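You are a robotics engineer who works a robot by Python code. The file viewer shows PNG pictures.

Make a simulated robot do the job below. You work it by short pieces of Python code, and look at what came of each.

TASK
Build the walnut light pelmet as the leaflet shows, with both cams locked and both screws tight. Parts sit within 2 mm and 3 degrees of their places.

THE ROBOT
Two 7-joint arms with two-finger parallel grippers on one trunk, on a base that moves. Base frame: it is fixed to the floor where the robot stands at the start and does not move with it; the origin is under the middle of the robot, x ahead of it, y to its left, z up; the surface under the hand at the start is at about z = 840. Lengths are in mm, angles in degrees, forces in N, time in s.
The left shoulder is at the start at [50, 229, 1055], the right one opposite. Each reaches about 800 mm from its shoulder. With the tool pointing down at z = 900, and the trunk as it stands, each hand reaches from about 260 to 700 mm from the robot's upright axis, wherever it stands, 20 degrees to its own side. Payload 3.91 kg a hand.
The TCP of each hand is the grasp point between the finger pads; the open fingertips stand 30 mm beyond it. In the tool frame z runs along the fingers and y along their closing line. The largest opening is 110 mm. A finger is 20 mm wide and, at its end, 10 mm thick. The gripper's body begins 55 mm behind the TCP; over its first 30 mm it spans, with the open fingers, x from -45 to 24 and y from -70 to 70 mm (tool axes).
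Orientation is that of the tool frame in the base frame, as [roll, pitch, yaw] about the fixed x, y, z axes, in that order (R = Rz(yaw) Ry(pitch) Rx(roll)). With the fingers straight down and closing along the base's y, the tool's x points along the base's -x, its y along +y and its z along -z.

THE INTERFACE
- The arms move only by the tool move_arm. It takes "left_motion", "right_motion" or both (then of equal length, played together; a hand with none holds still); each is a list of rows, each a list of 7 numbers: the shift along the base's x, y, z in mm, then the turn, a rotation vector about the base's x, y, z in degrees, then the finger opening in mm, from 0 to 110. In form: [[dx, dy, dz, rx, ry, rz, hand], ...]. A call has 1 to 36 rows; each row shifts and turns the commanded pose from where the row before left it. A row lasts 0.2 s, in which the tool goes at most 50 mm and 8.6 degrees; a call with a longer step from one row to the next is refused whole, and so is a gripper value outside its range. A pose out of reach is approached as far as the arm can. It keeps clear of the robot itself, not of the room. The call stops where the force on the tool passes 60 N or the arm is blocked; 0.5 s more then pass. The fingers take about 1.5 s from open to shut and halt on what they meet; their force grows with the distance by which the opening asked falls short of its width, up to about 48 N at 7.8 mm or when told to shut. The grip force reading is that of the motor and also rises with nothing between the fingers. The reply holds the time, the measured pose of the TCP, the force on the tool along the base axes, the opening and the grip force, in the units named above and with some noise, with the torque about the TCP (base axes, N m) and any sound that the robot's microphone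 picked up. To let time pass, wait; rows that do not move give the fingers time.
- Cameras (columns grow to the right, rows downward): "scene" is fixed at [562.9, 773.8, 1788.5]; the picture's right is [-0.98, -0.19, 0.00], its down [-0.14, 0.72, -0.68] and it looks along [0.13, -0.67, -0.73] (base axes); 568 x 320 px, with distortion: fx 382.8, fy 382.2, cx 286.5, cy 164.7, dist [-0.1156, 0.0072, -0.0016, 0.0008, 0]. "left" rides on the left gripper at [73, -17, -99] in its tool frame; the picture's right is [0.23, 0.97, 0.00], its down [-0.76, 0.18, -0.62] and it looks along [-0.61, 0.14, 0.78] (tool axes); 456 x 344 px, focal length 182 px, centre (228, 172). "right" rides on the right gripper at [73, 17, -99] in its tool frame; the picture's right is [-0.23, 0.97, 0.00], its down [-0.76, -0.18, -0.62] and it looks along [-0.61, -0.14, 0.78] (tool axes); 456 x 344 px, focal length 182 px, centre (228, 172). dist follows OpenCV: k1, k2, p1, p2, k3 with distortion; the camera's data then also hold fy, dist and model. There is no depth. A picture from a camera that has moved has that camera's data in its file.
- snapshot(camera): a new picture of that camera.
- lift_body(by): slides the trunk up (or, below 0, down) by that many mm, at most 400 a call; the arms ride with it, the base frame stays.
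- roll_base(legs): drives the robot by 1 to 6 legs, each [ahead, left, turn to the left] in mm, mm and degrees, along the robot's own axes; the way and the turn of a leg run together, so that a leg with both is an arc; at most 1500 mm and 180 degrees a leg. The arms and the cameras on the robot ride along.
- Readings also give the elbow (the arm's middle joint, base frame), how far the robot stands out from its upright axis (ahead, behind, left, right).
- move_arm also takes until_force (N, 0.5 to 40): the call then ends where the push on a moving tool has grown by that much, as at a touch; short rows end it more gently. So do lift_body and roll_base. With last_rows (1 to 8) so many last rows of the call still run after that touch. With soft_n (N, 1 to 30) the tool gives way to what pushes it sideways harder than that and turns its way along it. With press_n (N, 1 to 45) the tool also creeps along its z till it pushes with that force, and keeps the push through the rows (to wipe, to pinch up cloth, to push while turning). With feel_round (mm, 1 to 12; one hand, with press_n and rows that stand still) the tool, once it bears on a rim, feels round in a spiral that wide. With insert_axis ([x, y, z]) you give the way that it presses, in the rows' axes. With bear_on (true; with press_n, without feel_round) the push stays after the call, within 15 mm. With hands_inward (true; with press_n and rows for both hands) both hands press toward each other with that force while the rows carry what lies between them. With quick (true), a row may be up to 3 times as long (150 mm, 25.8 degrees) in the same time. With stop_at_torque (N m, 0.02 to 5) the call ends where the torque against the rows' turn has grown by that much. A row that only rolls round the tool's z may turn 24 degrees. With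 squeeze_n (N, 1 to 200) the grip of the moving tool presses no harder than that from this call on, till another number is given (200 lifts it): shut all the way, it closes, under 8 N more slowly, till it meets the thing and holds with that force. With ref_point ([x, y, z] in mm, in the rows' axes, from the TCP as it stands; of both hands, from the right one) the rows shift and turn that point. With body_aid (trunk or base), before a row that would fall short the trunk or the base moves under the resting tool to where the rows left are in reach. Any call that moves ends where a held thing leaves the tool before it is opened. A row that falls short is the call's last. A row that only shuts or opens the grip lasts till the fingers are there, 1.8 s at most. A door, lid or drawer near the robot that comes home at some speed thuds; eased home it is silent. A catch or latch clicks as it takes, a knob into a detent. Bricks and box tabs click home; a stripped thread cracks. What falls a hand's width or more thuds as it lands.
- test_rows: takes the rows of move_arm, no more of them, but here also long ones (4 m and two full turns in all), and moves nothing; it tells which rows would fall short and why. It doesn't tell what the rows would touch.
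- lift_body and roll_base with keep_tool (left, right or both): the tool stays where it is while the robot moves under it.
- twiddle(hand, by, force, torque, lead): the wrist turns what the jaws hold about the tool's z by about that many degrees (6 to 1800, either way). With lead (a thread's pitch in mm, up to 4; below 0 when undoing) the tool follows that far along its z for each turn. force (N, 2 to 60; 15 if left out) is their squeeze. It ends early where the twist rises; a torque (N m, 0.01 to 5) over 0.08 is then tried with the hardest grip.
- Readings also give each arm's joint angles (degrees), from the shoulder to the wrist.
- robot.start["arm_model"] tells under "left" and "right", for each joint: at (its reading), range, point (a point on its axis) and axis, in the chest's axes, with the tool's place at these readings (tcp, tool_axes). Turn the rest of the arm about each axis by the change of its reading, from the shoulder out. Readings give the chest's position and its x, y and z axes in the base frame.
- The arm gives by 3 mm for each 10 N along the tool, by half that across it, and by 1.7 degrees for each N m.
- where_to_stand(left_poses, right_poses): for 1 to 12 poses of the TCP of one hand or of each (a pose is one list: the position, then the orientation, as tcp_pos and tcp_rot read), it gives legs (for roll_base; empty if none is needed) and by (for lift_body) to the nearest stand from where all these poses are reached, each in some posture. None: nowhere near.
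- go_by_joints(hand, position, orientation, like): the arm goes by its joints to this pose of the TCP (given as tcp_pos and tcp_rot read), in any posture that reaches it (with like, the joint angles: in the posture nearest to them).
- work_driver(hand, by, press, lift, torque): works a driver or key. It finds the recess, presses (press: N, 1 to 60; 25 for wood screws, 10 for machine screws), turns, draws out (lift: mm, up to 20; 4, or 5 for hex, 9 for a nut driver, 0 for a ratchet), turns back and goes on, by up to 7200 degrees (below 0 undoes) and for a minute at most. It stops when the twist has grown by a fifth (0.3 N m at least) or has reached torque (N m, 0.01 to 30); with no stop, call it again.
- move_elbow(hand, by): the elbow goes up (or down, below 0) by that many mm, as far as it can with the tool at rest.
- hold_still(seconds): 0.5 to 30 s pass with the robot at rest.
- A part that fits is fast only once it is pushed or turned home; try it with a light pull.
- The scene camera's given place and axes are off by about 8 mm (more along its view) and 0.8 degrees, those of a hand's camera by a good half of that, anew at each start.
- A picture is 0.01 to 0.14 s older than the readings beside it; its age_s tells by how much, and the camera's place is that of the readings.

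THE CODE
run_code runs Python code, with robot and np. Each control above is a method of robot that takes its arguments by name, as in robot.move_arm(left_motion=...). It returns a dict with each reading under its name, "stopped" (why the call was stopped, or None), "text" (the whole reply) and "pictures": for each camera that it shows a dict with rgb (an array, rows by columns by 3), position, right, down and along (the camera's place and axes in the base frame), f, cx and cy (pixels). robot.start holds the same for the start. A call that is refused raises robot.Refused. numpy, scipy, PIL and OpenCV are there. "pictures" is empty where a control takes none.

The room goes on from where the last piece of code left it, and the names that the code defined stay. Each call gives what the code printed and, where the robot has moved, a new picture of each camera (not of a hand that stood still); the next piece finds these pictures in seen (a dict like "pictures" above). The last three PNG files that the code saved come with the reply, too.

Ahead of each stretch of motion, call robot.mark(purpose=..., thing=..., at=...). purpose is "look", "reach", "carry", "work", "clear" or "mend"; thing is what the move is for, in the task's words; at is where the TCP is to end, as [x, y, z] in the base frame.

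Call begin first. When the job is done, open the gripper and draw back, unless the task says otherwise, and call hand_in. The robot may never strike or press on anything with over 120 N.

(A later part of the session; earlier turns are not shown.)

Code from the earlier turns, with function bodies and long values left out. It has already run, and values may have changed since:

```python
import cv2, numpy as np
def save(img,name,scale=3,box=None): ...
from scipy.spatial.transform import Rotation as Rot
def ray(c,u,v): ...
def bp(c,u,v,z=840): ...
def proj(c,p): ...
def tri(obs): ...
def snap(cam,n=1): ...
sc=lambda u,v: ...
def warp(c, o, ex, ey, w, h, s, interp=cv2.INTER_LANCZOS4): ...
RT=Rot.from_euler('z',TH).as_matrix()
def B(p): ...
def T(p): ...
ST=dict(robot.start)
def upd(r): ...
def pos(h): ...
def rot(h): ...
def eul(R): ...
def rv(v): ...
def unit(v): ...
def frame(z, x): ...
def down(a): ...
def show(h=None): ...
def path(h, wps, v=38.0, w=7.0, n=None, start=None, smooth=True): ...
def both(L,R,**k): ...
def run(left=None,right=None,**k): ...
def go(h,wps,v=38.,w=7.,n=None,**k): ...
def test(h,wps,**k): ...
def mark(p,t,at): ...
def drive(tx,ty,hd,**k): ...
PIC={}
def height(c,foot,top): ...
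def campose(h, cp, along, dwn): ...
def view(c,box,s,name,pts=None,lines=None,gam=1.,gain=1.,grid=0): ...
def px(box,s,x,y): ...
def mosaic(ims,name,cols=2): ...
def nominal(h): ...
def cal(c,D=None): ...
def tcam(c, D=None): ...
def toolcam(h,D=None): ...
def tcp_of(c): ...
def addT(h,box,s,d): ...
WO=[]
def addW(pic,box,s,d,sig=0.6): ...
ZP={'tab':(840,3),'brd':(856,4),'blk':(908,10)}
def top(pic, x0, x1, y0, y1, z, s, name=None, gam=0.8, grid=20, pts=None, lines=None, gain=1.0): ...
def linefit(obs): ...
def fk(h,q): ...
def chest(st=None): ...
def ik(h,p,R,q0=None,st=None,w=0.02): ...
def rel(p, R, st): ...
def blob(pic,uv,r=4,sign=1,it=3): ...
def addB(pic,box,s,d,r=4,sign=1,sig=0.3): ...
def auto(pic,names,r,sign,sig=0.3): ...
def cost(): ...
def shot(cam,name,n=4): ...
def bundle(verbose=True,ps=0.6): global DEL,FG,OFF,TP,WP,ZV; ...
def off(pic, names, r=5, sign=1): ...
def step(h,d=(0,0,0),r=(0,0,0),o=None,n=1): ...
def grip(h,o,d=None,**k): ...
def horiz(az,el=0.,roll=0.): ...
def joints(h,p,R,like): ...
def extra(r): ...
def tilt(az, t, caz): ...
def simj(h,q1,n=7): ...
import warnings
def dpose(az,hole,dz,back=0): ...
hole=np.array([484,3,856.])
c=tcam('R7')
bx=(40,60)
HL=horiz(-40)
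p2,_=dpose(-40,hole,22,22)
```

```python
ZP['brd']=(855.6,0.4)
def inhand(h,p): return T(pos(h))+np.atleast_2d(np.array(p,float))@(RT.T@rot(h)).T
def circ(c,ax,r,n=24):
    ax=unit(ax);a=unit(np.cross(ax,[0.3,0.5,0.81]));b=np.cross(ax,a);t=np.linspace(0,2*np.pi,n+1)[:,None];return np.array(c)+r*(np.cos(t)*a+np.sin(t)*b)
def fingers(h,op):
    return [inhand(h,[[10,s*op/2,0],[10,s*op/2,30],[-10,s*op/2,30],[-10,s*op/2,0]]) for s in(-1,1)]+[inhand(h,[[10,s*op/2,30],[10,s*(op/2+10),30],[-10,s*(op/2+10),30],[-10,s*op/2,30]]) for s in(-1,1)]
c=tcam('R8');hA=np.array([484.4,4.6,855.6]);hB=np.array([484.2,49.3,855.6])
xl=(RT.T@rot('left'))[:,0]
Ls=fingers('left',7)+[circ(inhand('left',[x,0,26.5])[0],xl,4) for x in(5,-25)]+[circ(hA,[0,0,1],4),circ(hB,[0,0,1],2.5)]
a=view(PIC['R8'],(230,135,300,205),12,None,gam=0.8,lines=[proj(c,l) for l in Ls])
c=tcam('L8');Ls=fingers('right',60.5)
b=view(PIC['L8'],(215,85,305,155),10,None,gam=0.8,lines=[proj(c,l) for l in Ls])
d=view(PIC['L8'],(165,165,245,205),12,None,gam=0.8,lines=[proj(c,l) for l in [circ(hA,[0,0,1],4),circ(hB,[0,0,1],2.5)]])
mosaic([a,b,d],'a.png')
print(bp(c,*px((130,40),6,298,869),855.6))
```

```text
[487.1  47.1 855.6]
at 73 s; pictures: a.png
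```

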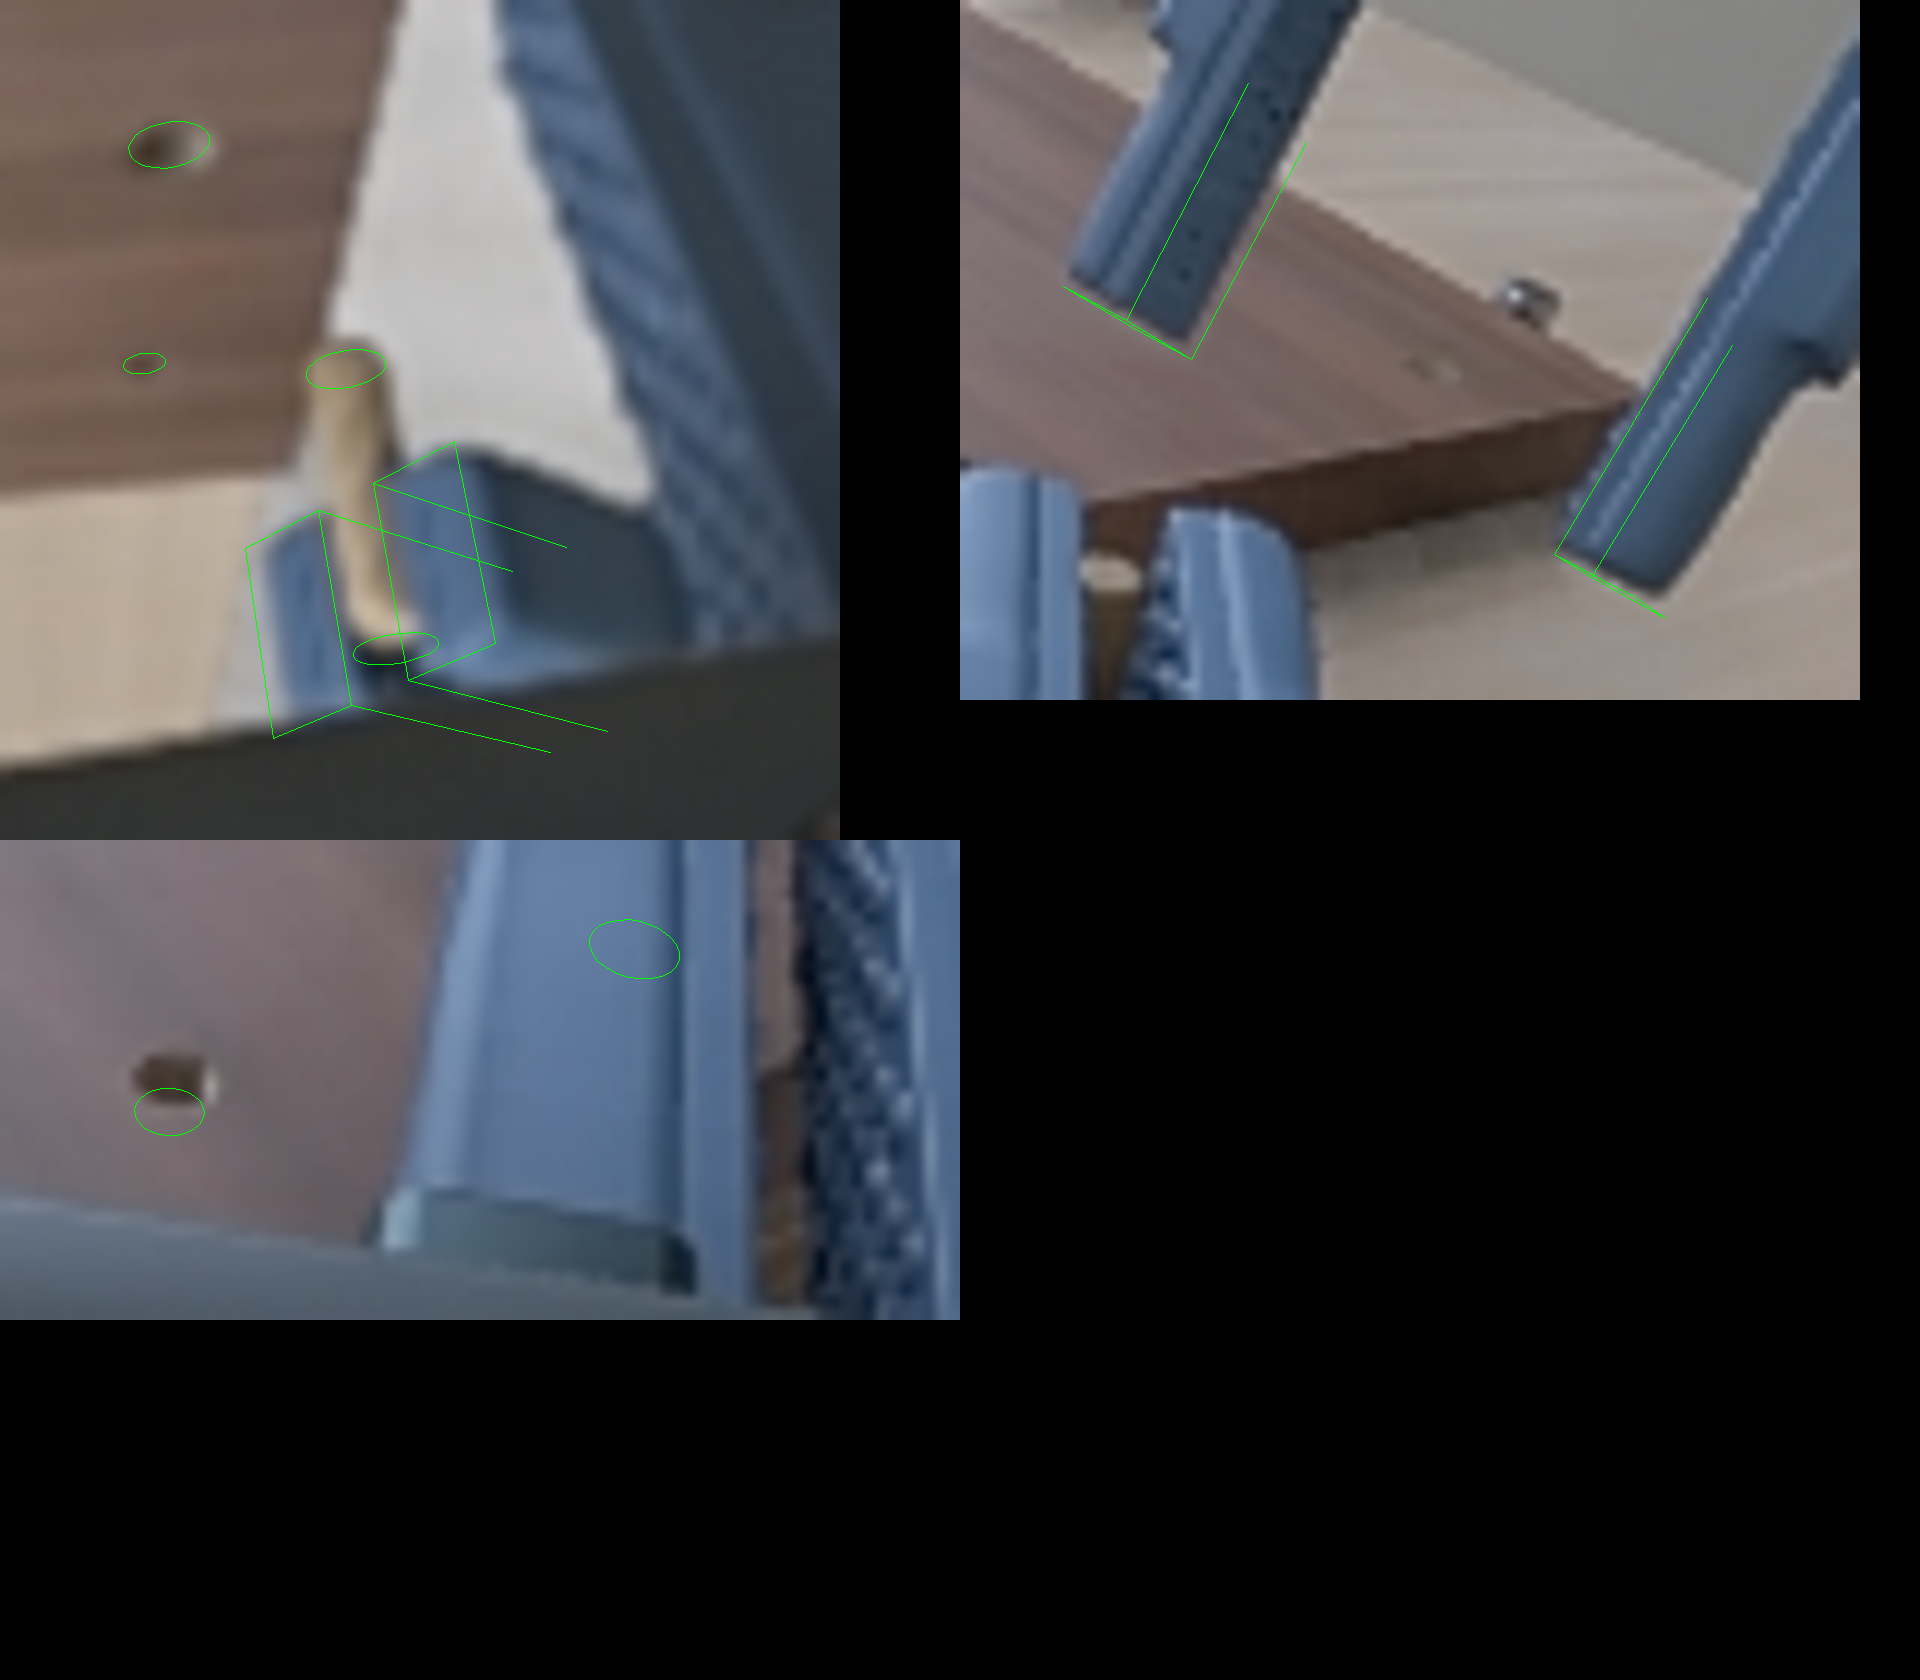

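```python
def tip_to(h,tipT,tip,R):  # TCP (table) that puts tool point tip at tipT
    return np.array(tipT,float)-(RT.T@R)@np.array(tip,float)
DW=[-25.5,0,27]
hA=np.array([484.5,3.6,856.2])
p=tip_to('left',hA+[0,0,4],DW,HL)
mark('carry','dowel',p)
go('left',[(p+[0,0,8],HL,None),(p,HL,None)],v=10);show('left')
print('tip',inhand('left',DW))
shot('right','R9');c=tcam('R9');xl=(RT.T@rot('left'))[:,0]
t=inhand('left',DW)[0]
view(PIC['R9'],(215,125,285,195),14,'a.png',gam=0.8,lines=[proj(c,l) for l in fingers('left',7)+[circ(t,xl,3.3),circ(hA,[0,0,1],4)]])
```

```text
left T [463.   23.5 887.7] z [0.767, -0.641, -0.002] x [0.005, 0.003, 1.0] op 6.0 gf 47.9 F [ 0.3  0.3 -0.9] M [0.03, -0.0, 0.0]
    j [19.4, 18.1, -52.3, 120.0, -157.0, 25.2, 5.8] elbow [103.7 327.5 775.8]
base T [ 61.1 -20.8] hd 20.6 chest z 1055.0 t 74.8 stopped None
tip [[483.6   6.1 862.2]]
at 75 s; pictures: scene, left, a.png
```

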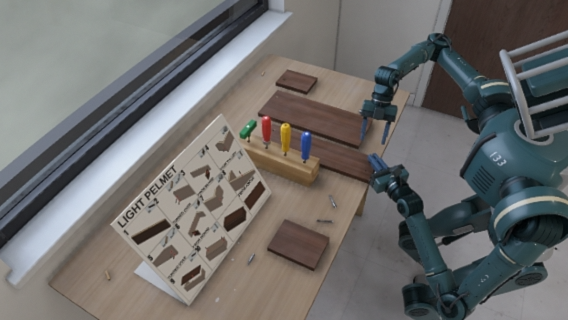

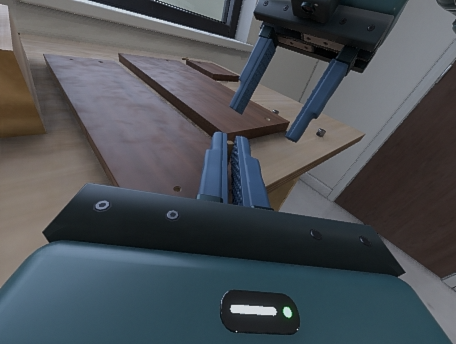

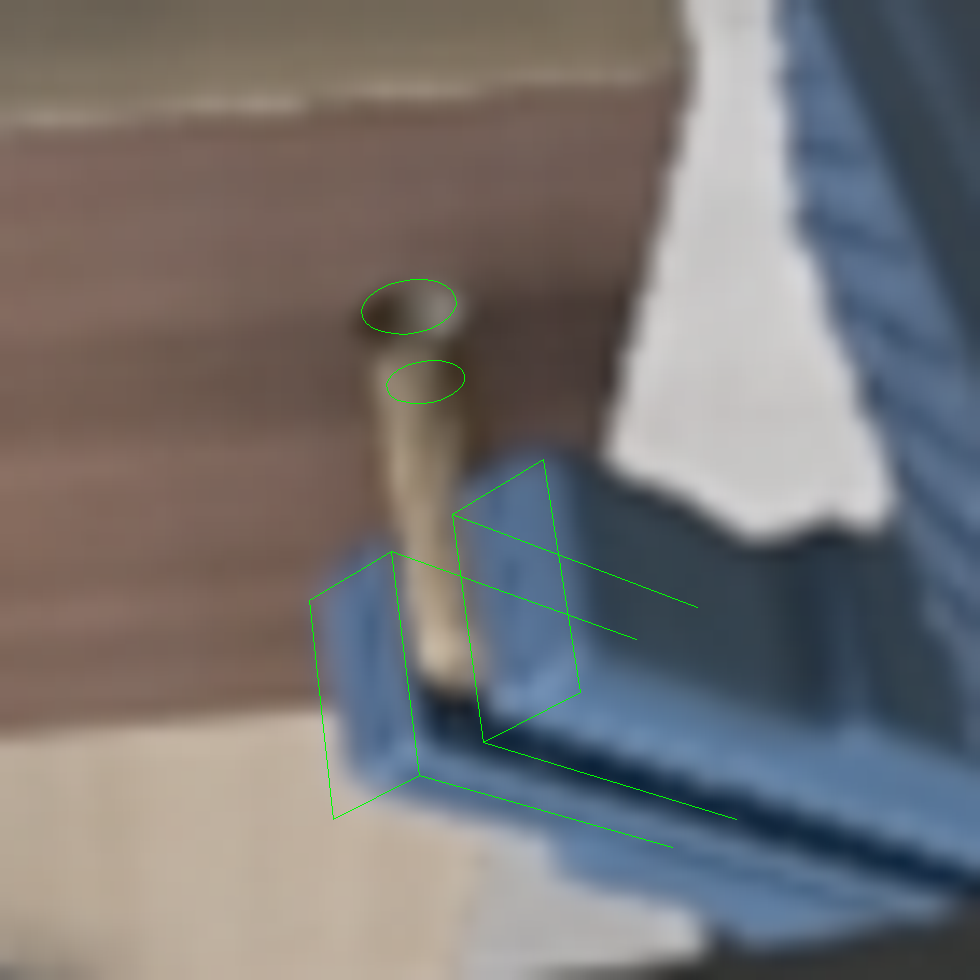

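```python
mark('work','dowel',tip_to('left',hA+[0,0,-11],DW,HL))
run(left=step('left',(0.5,-1.5,-3),n=2));print('tip',inhand('left',DW))
r=run(left=step('left',n=3),press_n=20,feel_round=4,insert_axis=[0,0,-1]);show('left');print('tip',inhand('left',DW))
shot('right','R9');c=tcam('R9');t=inhand('left',DW)[0]
view(PIC['R9'],(215,125,285,195),14,'a.png',gam=0.8,lines=[proj(c,l) for l in fingers('left',7)+[circ(hA,[0,0,1],4)]])
```

```text
tip [[483.7   4.3 859.1]]
STOP stopped in row 3 (left hand): it sank and bears again, or is held from two sides; the commanded pose is now the measured one
  >> the left tool went since the first touch: [-0.3, 0.0, -8.8]
left T [464.1  22.4 870.4] z [0.77, -0.623, 0.137] x [-0.115, 0.075, 0.991] op 6.0 gf 48.2 F [-1.5 -1.   2.2] M [0.04, 0.12, 0.03]
    j [14.7, 17.3, -52.4, 114.6, -154.2, 10.8, -3.0] elbow [ 85.8 316.5 766.5]
base T [ 61.1 -20.8] hd 20.6 chest z 1054.5 t 82.1 stopped stopped in row 3 (left hand): it sank and bears again, or is held from two sides; the commanded pose is now the measured one
tip [[487.8   3.6 848.8]]
at 82 s; pictures: scene, left, a.png
```

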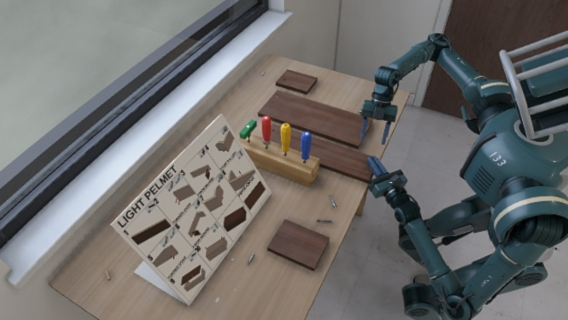

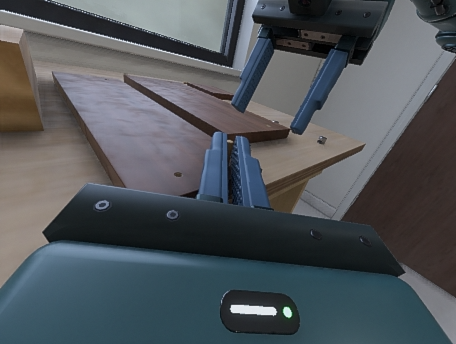

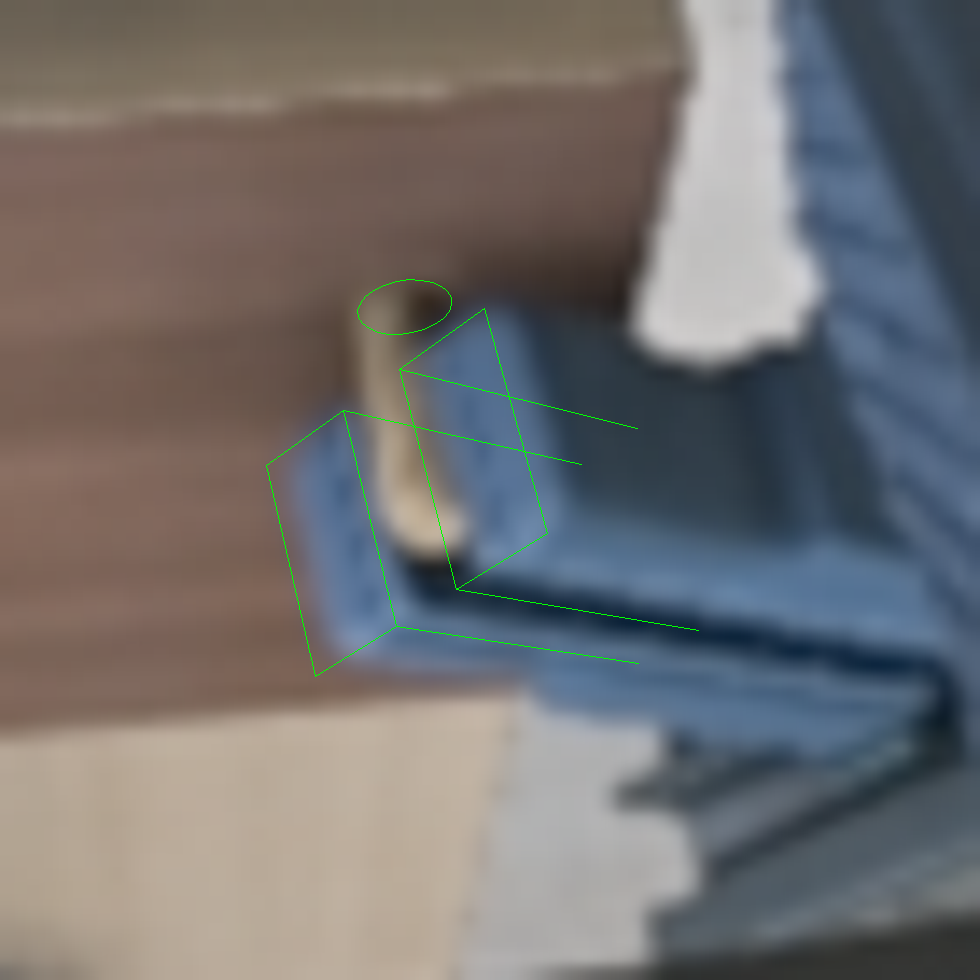

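```python
mark('clear','dowel',[430,55,900])
grip('left',22)
go('left',[([447,36,873],None,None),([425,70,915],HL,None)],v=20);show('left')
shot('left','L9');shot('right','R9')
c=tcam('R9');a=view(PIC['R9'],(215,125,285,195),12,None,gam=0.8,lines=[proj(c,l) for l in [circ(hA,[0,0,1],4),circ(hA+[0,0,20],[0,0,1],3.3)]])
c=tcam('L9');u,v=proj(c,hA+[0,0,10]).astype(int);b=view(PIC['L9'],(u-50,v-35,u+20,v+35),12,None,gam=0.8,lines=[proj(c,l) for l in [circ(hA,[0,0,1],4),circ(hA+[0,0,20],[0,0,1],3.3)]])
mosaic([a,b],'a.png')
```

```text
left T [423.9  70.2 911.9] z [0.765, -0.644, -0.001] x [0.0, -0.002, 1.0] op 22.2 gf 0.1 F [0.7 0.2 0. ] M [-0.01, -0.01, 0.0]
    j [11.6, 23.3, -41.0, 131.2, -142.7, 31.3, -6.6] elbow [ 58.7 340.8 776.1]
base T [ 61.1 -20.8] hd 20.6 chest z 1054.4 t 84.2 stopped None
at 84 s; pictures: scene, left, a.png
```

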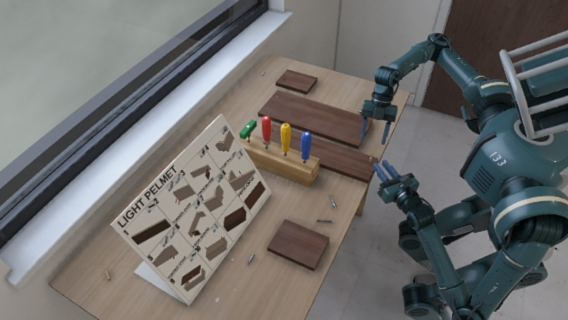

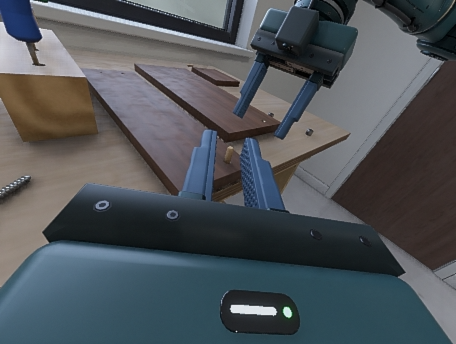

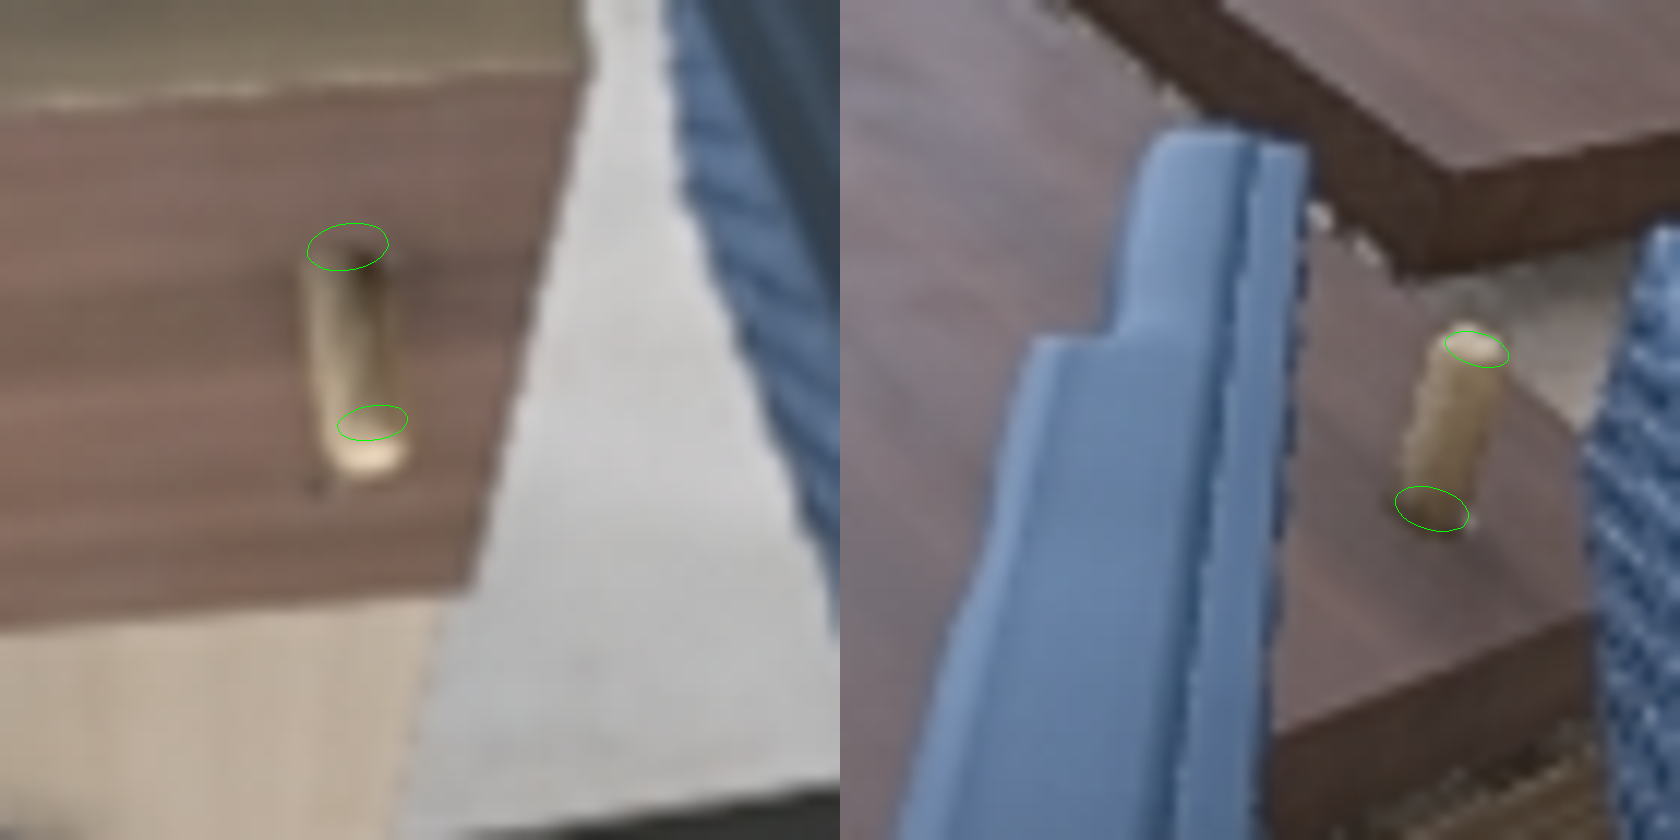

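```python
for k in('R7','R8','R9'):
    c=PIC[k];print(k,c['tcp'],c['tcp']-T(c['dr']),np.round(c['R'][:,2],4).tolist(),np.round(T(c['along']),4).tolist(),blob(k,(190,119),3,-1) )
def fkT(h):
    a,b,_=fk(h,ST[h+'_joint angles']);Rc=np.array(ST['chest axes']).T
    x,y,hd=ST['robot x, y, heading'];return T(np.array(ST['chest position'])+rv([0,0,hd])@a)
print(fkT('right'),T(pos('right')),fkT('left'),T(pos('left')),ST['chest position'],ST['chest axes'],ST['right_joint angles'])
import scipy.signal
def shift(a,b,box):
    A=PIC[a]['rgb'][box[1]:box[3],box[0]:box[2]].mean(2).astype(np.float32);Bm=PIC[b]['rgb'][box[1]:box[3],box[0]:box[2]].mean(2).astype(np.float32)
    w=np.eye(2,3,dtype=np.float32);cv2.findTransformECC(A,Bm,w,cv2.MOTION_TRANSLATION);return w[:,2].round(2).tolist()
print(shift('R7','R8',(150,60,200,125)),shift('R7','R9',(150,60,200,125)),shift('R7','R9',(50,120,100,160)))
```

```text
R7 [504.6 -70.5 916.2] [504.8 -69.7 916.8] [-0.072, 0.4166, -0.9062] [-0.0292, 0.8922, -0.4507] (np.float64(190.68948153674), np.float64(123.73853039910482))
R8 [504.6 -70.4 916.4] [504.9 -69.7 917. ] [-0.071, 0.4168, -0.9062] [-0.0297, 0.892, -0.451] (np.float64(189.81501340482572), np.float64(123.59964253798033))
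R9 [504.6 -69.4 917.7] [504.9 -69.7 917.1] [-0.0727, 0.4165, -0.9062] [-0.0297, 0.8921, -0.4509] (np.float64(189.63331117021275), np.float64(123.67686170212764))
[505.7 -67.6 917.2] [504.6 -69.4 917.7] [425.4  71.4 913. ] [423.9  70.2 911.9] [54.0, -37.0, 1054.4] [[0.9976, 0.0699, -0.0001], [-0.0699, 0.9976, 0.0], [0.0001, 0.0, 1.0]] [102.3, 66.9, -97.3, 120.1, -72.2, 68.9, 149.6]
[0.03999999910593033, -0.1599999964237213] [-0.019999999552965164, -0.2199999988079071] [-0.1599999964237213, -0.2800000011920929]
at 84 s; pictures: none, as the robot has not moved
```

```python
for k in('L5','L6','L7'):
    for n in('sp1','sp6','sp7'):
        q=blob(k,proj(tcam(k),WP[n]),6,1);WO.append((k,n,q,0.3))
addB('R6',(60,0),5,{},3)
for w in(1,0):
    for k,c in PIC.items():
        if 'dr' in c: c['position']=c['pos0']+w*c['dr']
    bundle(ps=1.0);print(w,np.sqrt(np.mean(np.array(list(OFF.values()))**2,0)).round(2).tolist())
```

```text
left [-2.41, 1.31, -1.52, 0.41, 0.71, 0.31] sd [0.23, 0.36, 0.63, 0.1, 0.07, 0.06]
right [-2.55, 3.93, 4.16, -0.33, -0.01, -0.16] sd [0.19, 0.34, 0.61, 0.09, 0.07, 0.05]
scene [2.09, 0.14, 9.52, -0.08, -0.48, 0.42] sd [4.76, 4.26, 3.98, 0.19, 0.22, 0.2]
finger [9.6, 30.02, 0.86] {'tab': 839.2, 'brd': 855.9, 'blk': 907.1} {'L0': [-0.2, 0.6, 0.1], 'L1': [0.1, 0.3, -0.5], 'L3': [1.8, -0.4, 0.1], 'L4': [-0.0, -0.4, -0.4], 'L5': [-0.2, -0.9, -0.3], 'L6': [-0.7, 0.0, -0.1], 'L7': [0.1, -0.6, -0.3], 'R0': [0.2, -0.1, -0.3], 'R1': [0.1, 0.8, 0.4], 'R2': [1.7, 0.5, 0.9], 'R3': [0.2, -0.1, 0.6], 'R4': [-1.5, 0.3, -0.4], 'R5': [-1.2, -0.0, 0.2]}
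[('S0', 'sBnl', [0.2, 1.5])]
1 [0.91, 0.48, 0.42]
left [-2.42, 1.12, -1.1, 0.31, 0.7, 0.3] sd [0.23, 0.36, 0.62, 0.1, 0.07, 0.06]
right [-2.43, 3.8, 4.57, -0.38, -0.08, -0.18] sd [0.19, 0.34, 0.6, 0.09, 0.07, 0.06]
scene [2.2, -0.06, 11.3, -0.07, -0.5, 0.45] sd [4.77, 4.26, 4.01, 0.19, 0.22, 0.2]
finger [9.57, 29.86, 0.65] {'tab': 839.1, 'brd': 855.8, 'blk': 907.0} {'L0': [-0.1, 0.1, 0.8], 'L1': [-0.5, 0.8, -0.4], 'L3': [1.6, 0.1, -0.5], 'L4': [-1.0, -0.1, 0.2], 'L5': [-0.0, -0.3, 0.1], 'L6': [0.7, 0.8, -0.0], 'L7': [-0.7, -1.0, -0.5], 'R0': [0.7, 0.2, -0.1], 'R1': [0.4, 0.6, -0.0], 'R2': [1.3, 0.4, 0.8], 'R3': [0.4, -0.6, 0.0], 'R4': [-1.8, -1.7, 0.7], 'R5': [-0.9, 0.3, -0.0]}
[('S0', 'sBnl', [0.2, 1.4]), ('L0', 'blkL', [1.3, 0.9]), ('R3', 'smnl', [-0.8, 1.4])]
0 [0.92, 0.7, 0.44]
at 84 s; pictures: none, as the robot has not moved
```

```python
for k,c in PIC.items():
    if 'dr' in c: c['position']=c['pos0']+0.5*c['dr']
bundle(False,ps=0.8)
def shot(cam,name,n=4):
    ims=[]
    for i in range(n):
        c=robot.snapshot(camera=cam)['pictures'][cam];ims.append(c['rgb'].astype(float))
    c=dict(c);c['rgb']=np.mean(ims,0);c['cam']=cam;c['pos0']=np.array(c['position'])
    if cam!='scene':
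        p,R=tcp_of(c);c['dr']=np.array(ST[cam+'_tcp_pos'])-p;c['position']=c['pos0']+0.3*c['dr'];c['tcp']=T(p+0.3*c['dr']);c['R']=RT.T@R;c['op']=ST[cam+'_opening']
    PIC[name]=c;return c
_pc={}
def pose(h):
    key=(ST['t'],h)
    if key not in _pc:
        c=dict(robot.snapshot(camera=h)['pictures'][h]);c['cam']=h;p,R=tcp_of(c);_pc[key]=(0.7*p+0.3*np.array(ST[h+'_tcp_pos']),R)
    return _pc[key]
def pos(h): return pose(h)[0].copy()
def rot(h): return pose(h)[1].copy()
print(tri([(tcam('L9'),*px((178,121),12,1472-840,345)),(tcam('R9'),*px((215,125),12,370,458))]),proj(tcam('L9'),hA+[0,0,10]))
mark('work','dowel',[484.5,4.5,905])
go('right',[([487,-10,930],down(-60),0),([484.5,4.5,912],None,0)],v=20);show('right')
r=run(right=step('right',n=14),press_n=35);show('right')
```

```text
(array([484.2,   6.4, 877.2]), [np.float64(1.0), np.float64(1.0)]) [229.  155.6]
right T [485.4   4.2 911.4] z [-0.004, -0.001, -1.0] x [0.5, -0.866, -0.001] op 0.0 gf 37.3 F [ 0.  -0.1  0.6] M [-0.0, 0.01, -0.03]
    j [106.0, 37.9, -100.0, 112.1, -78.1, 85.4, 152.8] elbow [ 477.8 -294.1 1123.2]
base T [ 61.1 -20.8] hd 20.6 chest z 1054.4 t 86.2 stopped None
right T [484.6   4.  904.9] z [0.008, 0.007, -1.0] x [0.502, -0.865, -0.002] op 0.0 gf 37.3 F [-2.  -7.  36.5] M [-0.14, 0.03, 0.08]
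    j [105.1, 38.1, -100.2, 112.4, -79.7, 84.5, 153.1] elbow [ 481.3 -297.6 1116.9]
base T [ 61.1 -20.8] hd 20.6 chest z 1056.2 t 89.1 stopped None
at 89 s; pictures: scene, right, left
```

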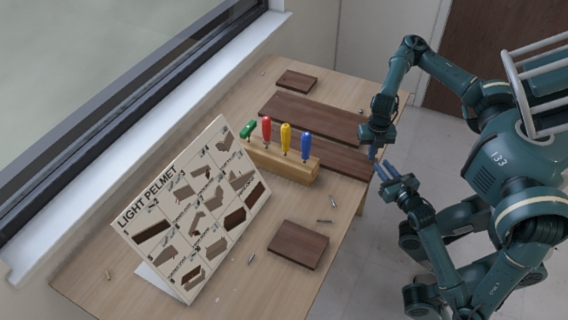

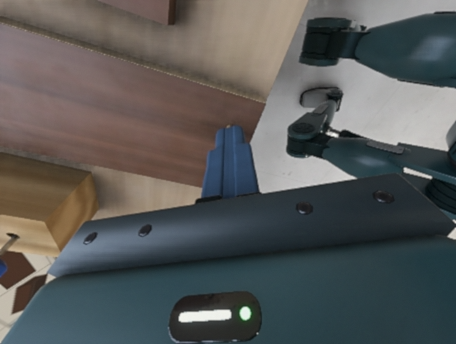

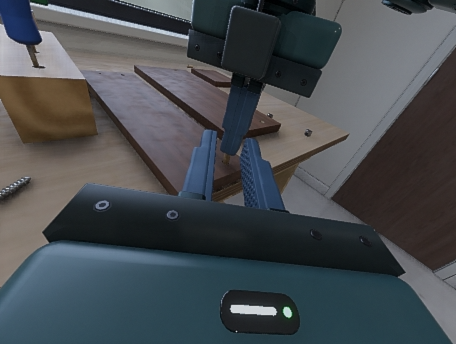

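```python
mark('clear','dowel',[490,0,1000])
run(right=step('right',(0,0,25),n=2)+step('right',(0,0,70),(0,0,20),n=3));show('right')
shot('left','L10');shot('right','R10')
ims=[view(PIC[k],(205,135,255,180),16,None,gam=0.8,grid=5) for k in('L9','L10')]
mosaic(ims,'a.png');print(shift('L9','L10',(222,143,240,153)),shift('L9','L10',(100,70,190,130)))
top('R10',455,560,-40,100,855.6,8,'b.png',grid=10)
```

```text
right T [485.1   5.2 983.5] z [-0.0, 0.001, -1.0] x [0.765, -0.644, -0.001] op 0.0 gf 36.8 F [ 0.4 -1.   0.6] M [-0.0, 0.01, -0.05]
    j [110.8, 37.3, -92.7, 108.4, -71.2, 94.0, 131.9] elbow [ 474.7 -293.8 1144.7]
base T [ 61.1 -20.8] hd 20.6 chest z 1054.8 t 90.6 stopped None
[-0.7099999785423279, 2.569999933242798] [-0.10999999940395355, 0.8100000023841858]
at 91 s; pictures: scene, right, left, a.png, b.png
```

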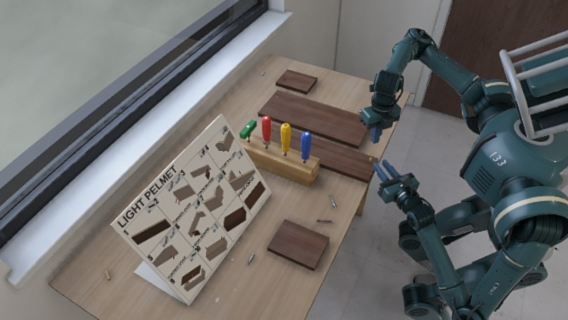

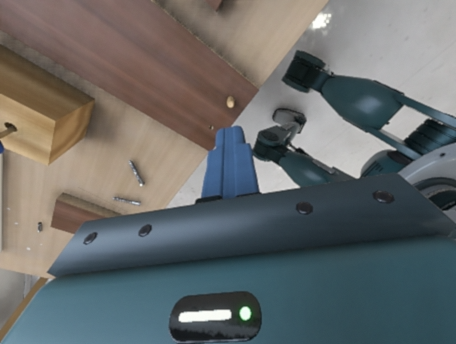

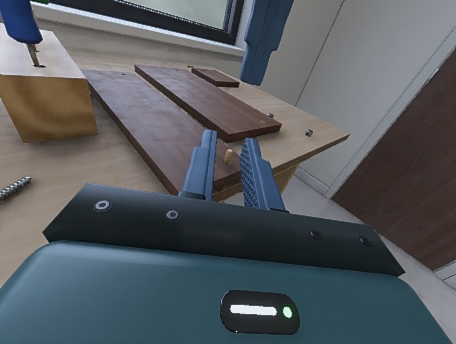

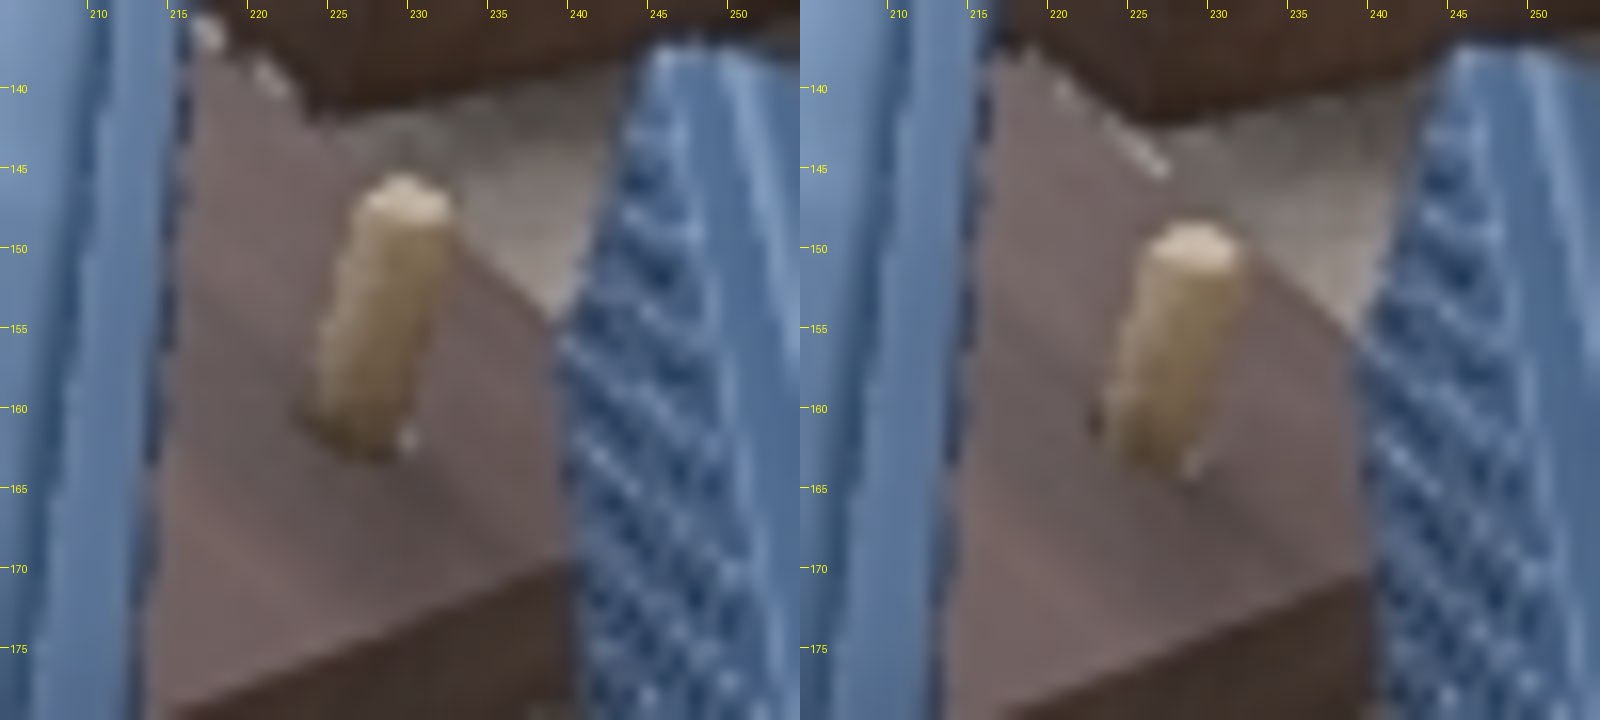

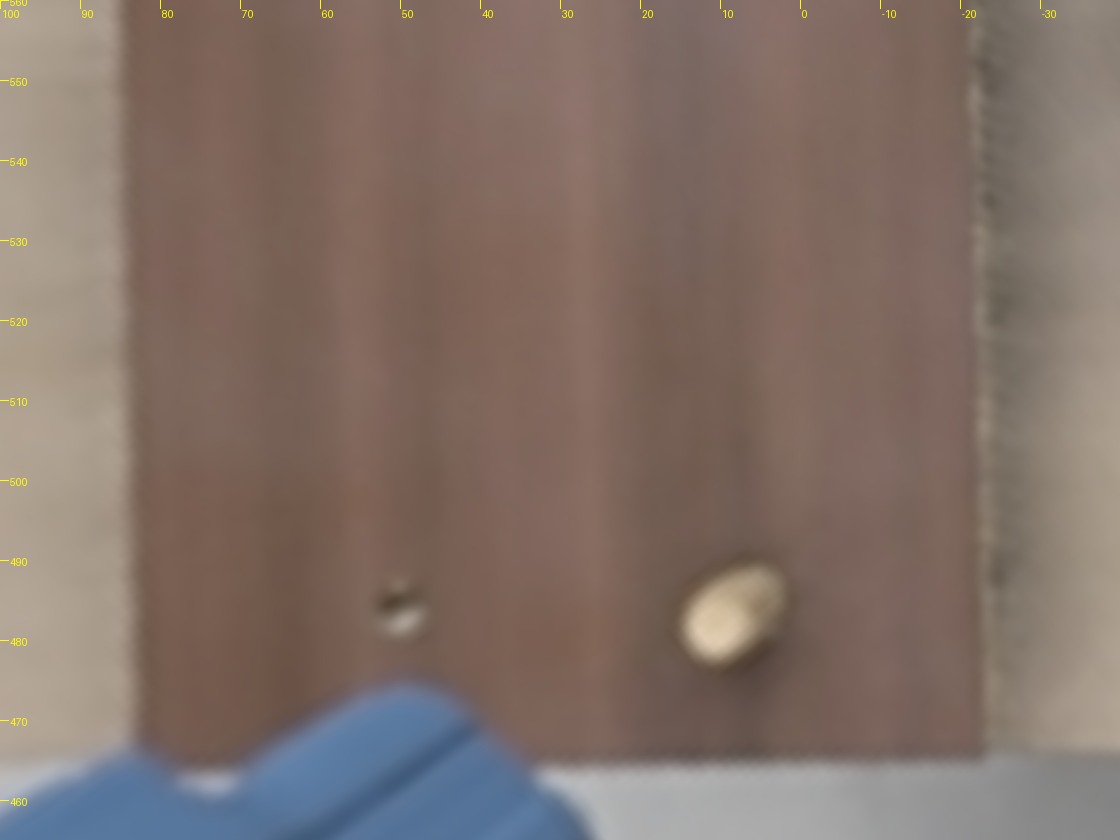

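```python
ims=[top(k,635,680,450,520,843,12,None,grid=10) for k in('L1','R3','S0')]+[top('R5',1040,1085,485,555,843,12,None,grid=10)]
mosaic(ims,'a.png')
ims=[top(k,490,570,160,310,843,6,None,grid=10) for k in('R10','L0')]+[view(PIC['L10'],(0,165,50,215),10,None)]+[view(PIC['L10'],(285,110,335,160),10,None)]
mosaic(ims,'b.png')
```

```text
at 91 s; pictures: a.png, b.png
```

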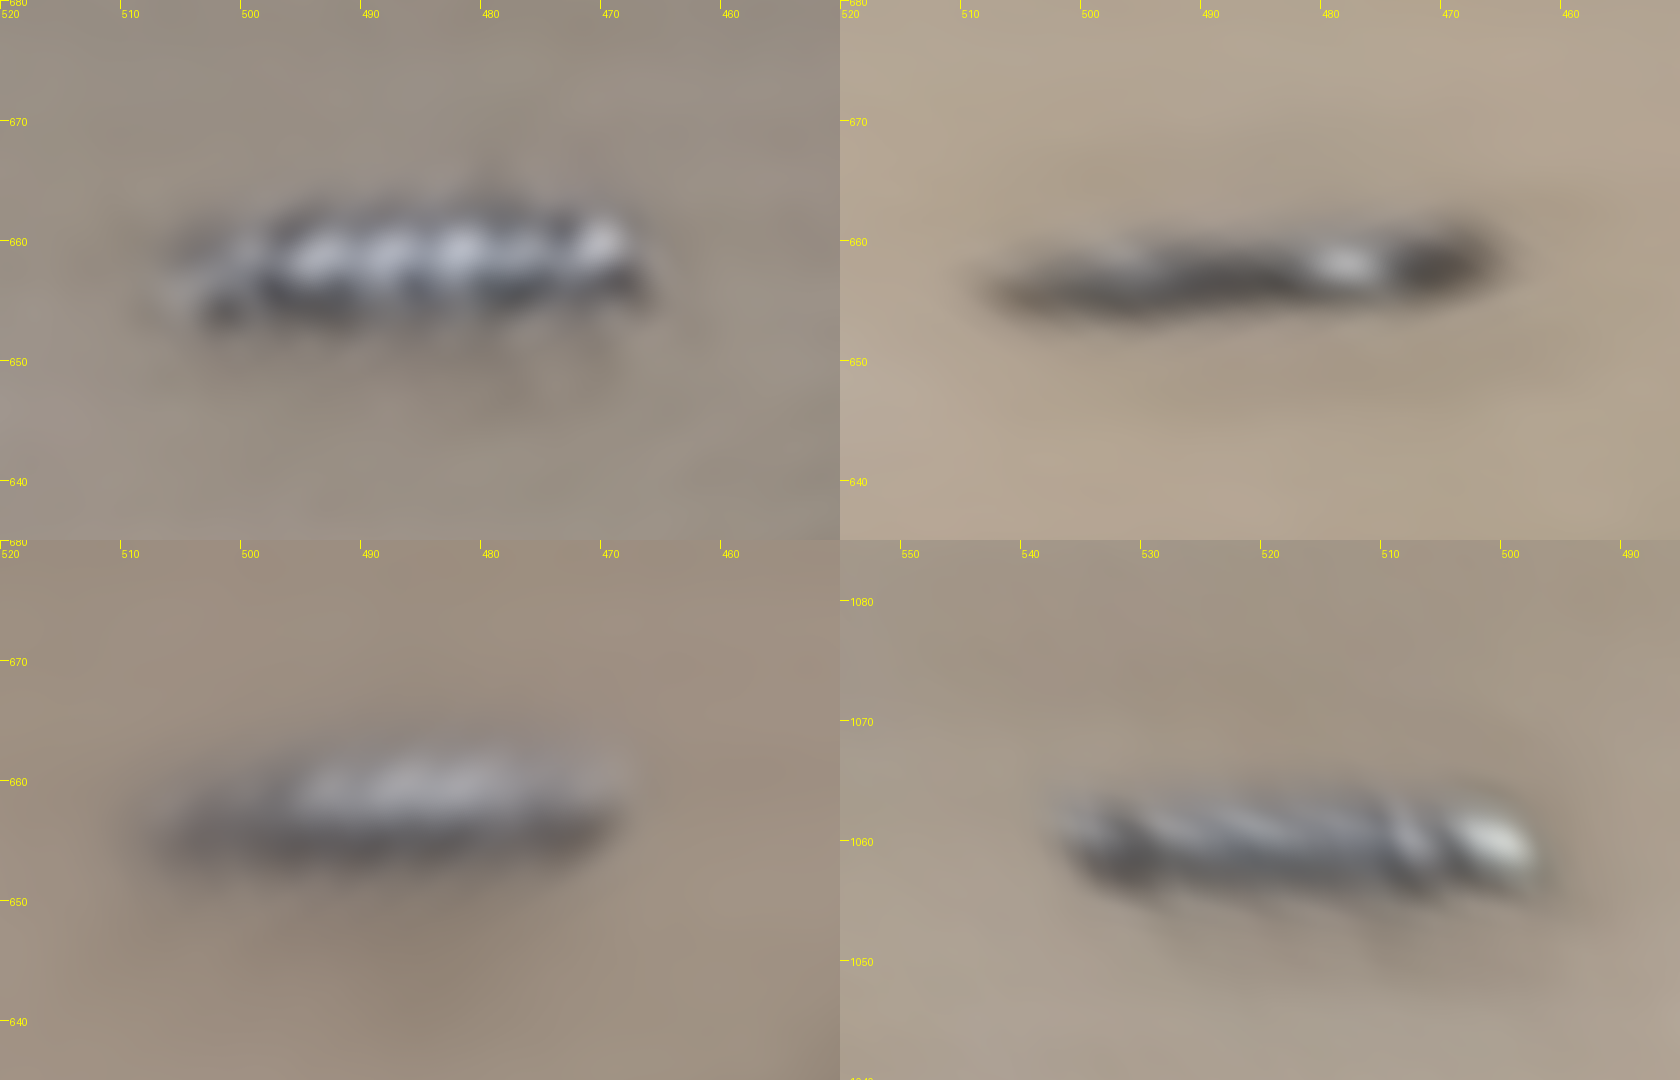

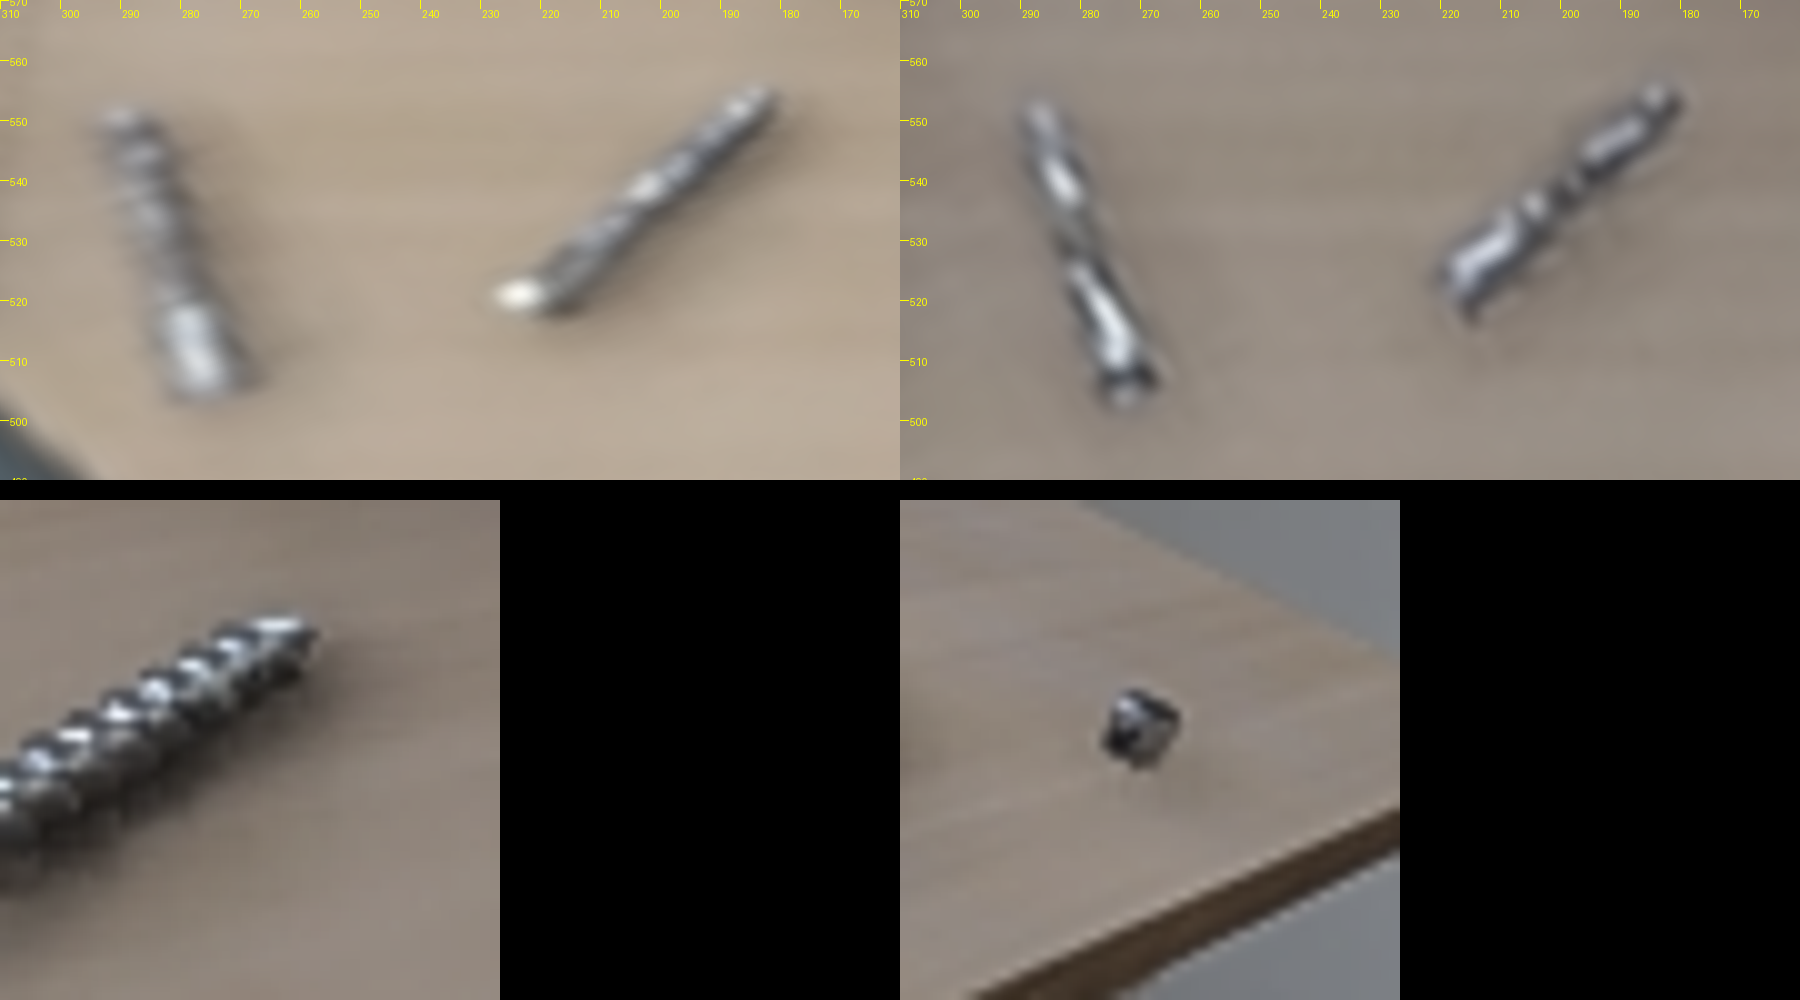

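```python
mark('reach','cam bolt',[657,490,871])
drive(120,120,10);show()
wp=[([520,260,970],horiz(-60,45),None),([620,440,960],down(-87),None),([657,480,915],None,24)]
test('left',wp)
```

```text
left T [493.1 141.2 914.7] z [0.635, -0.773, 0.002] x [-0.003, 0.0, 1.0] op 22.2 gf 0.1 F [-0.3 -0.2 -0.7] M [0.03, -0.01, 0.0]
    j [11.7, 23.3, -41.0, 131.2, -142.7, 31.2, -6.6] elbow [182.2 472.9 775.6]
right T [541.3  67.6 982.5] z [-0.001, 0.003, -1.0] x [0.633, -0.774, -0.003] op 0.0 gf 37.1 F [ 0.  -0.1  0. ] M [0.02, 0.01, 0.0]
    j [110.7, 37.3, -92.8, 108.4, -71.2, 94.0, 131.9] elbow [ 476.1 -225.7 1146.8]
base T [124.5 118.7] hd 9.8 chest z 1055.4 t 92.5 stopped None
every row is in reach
at 92 s; pictures: scene, right, left
```

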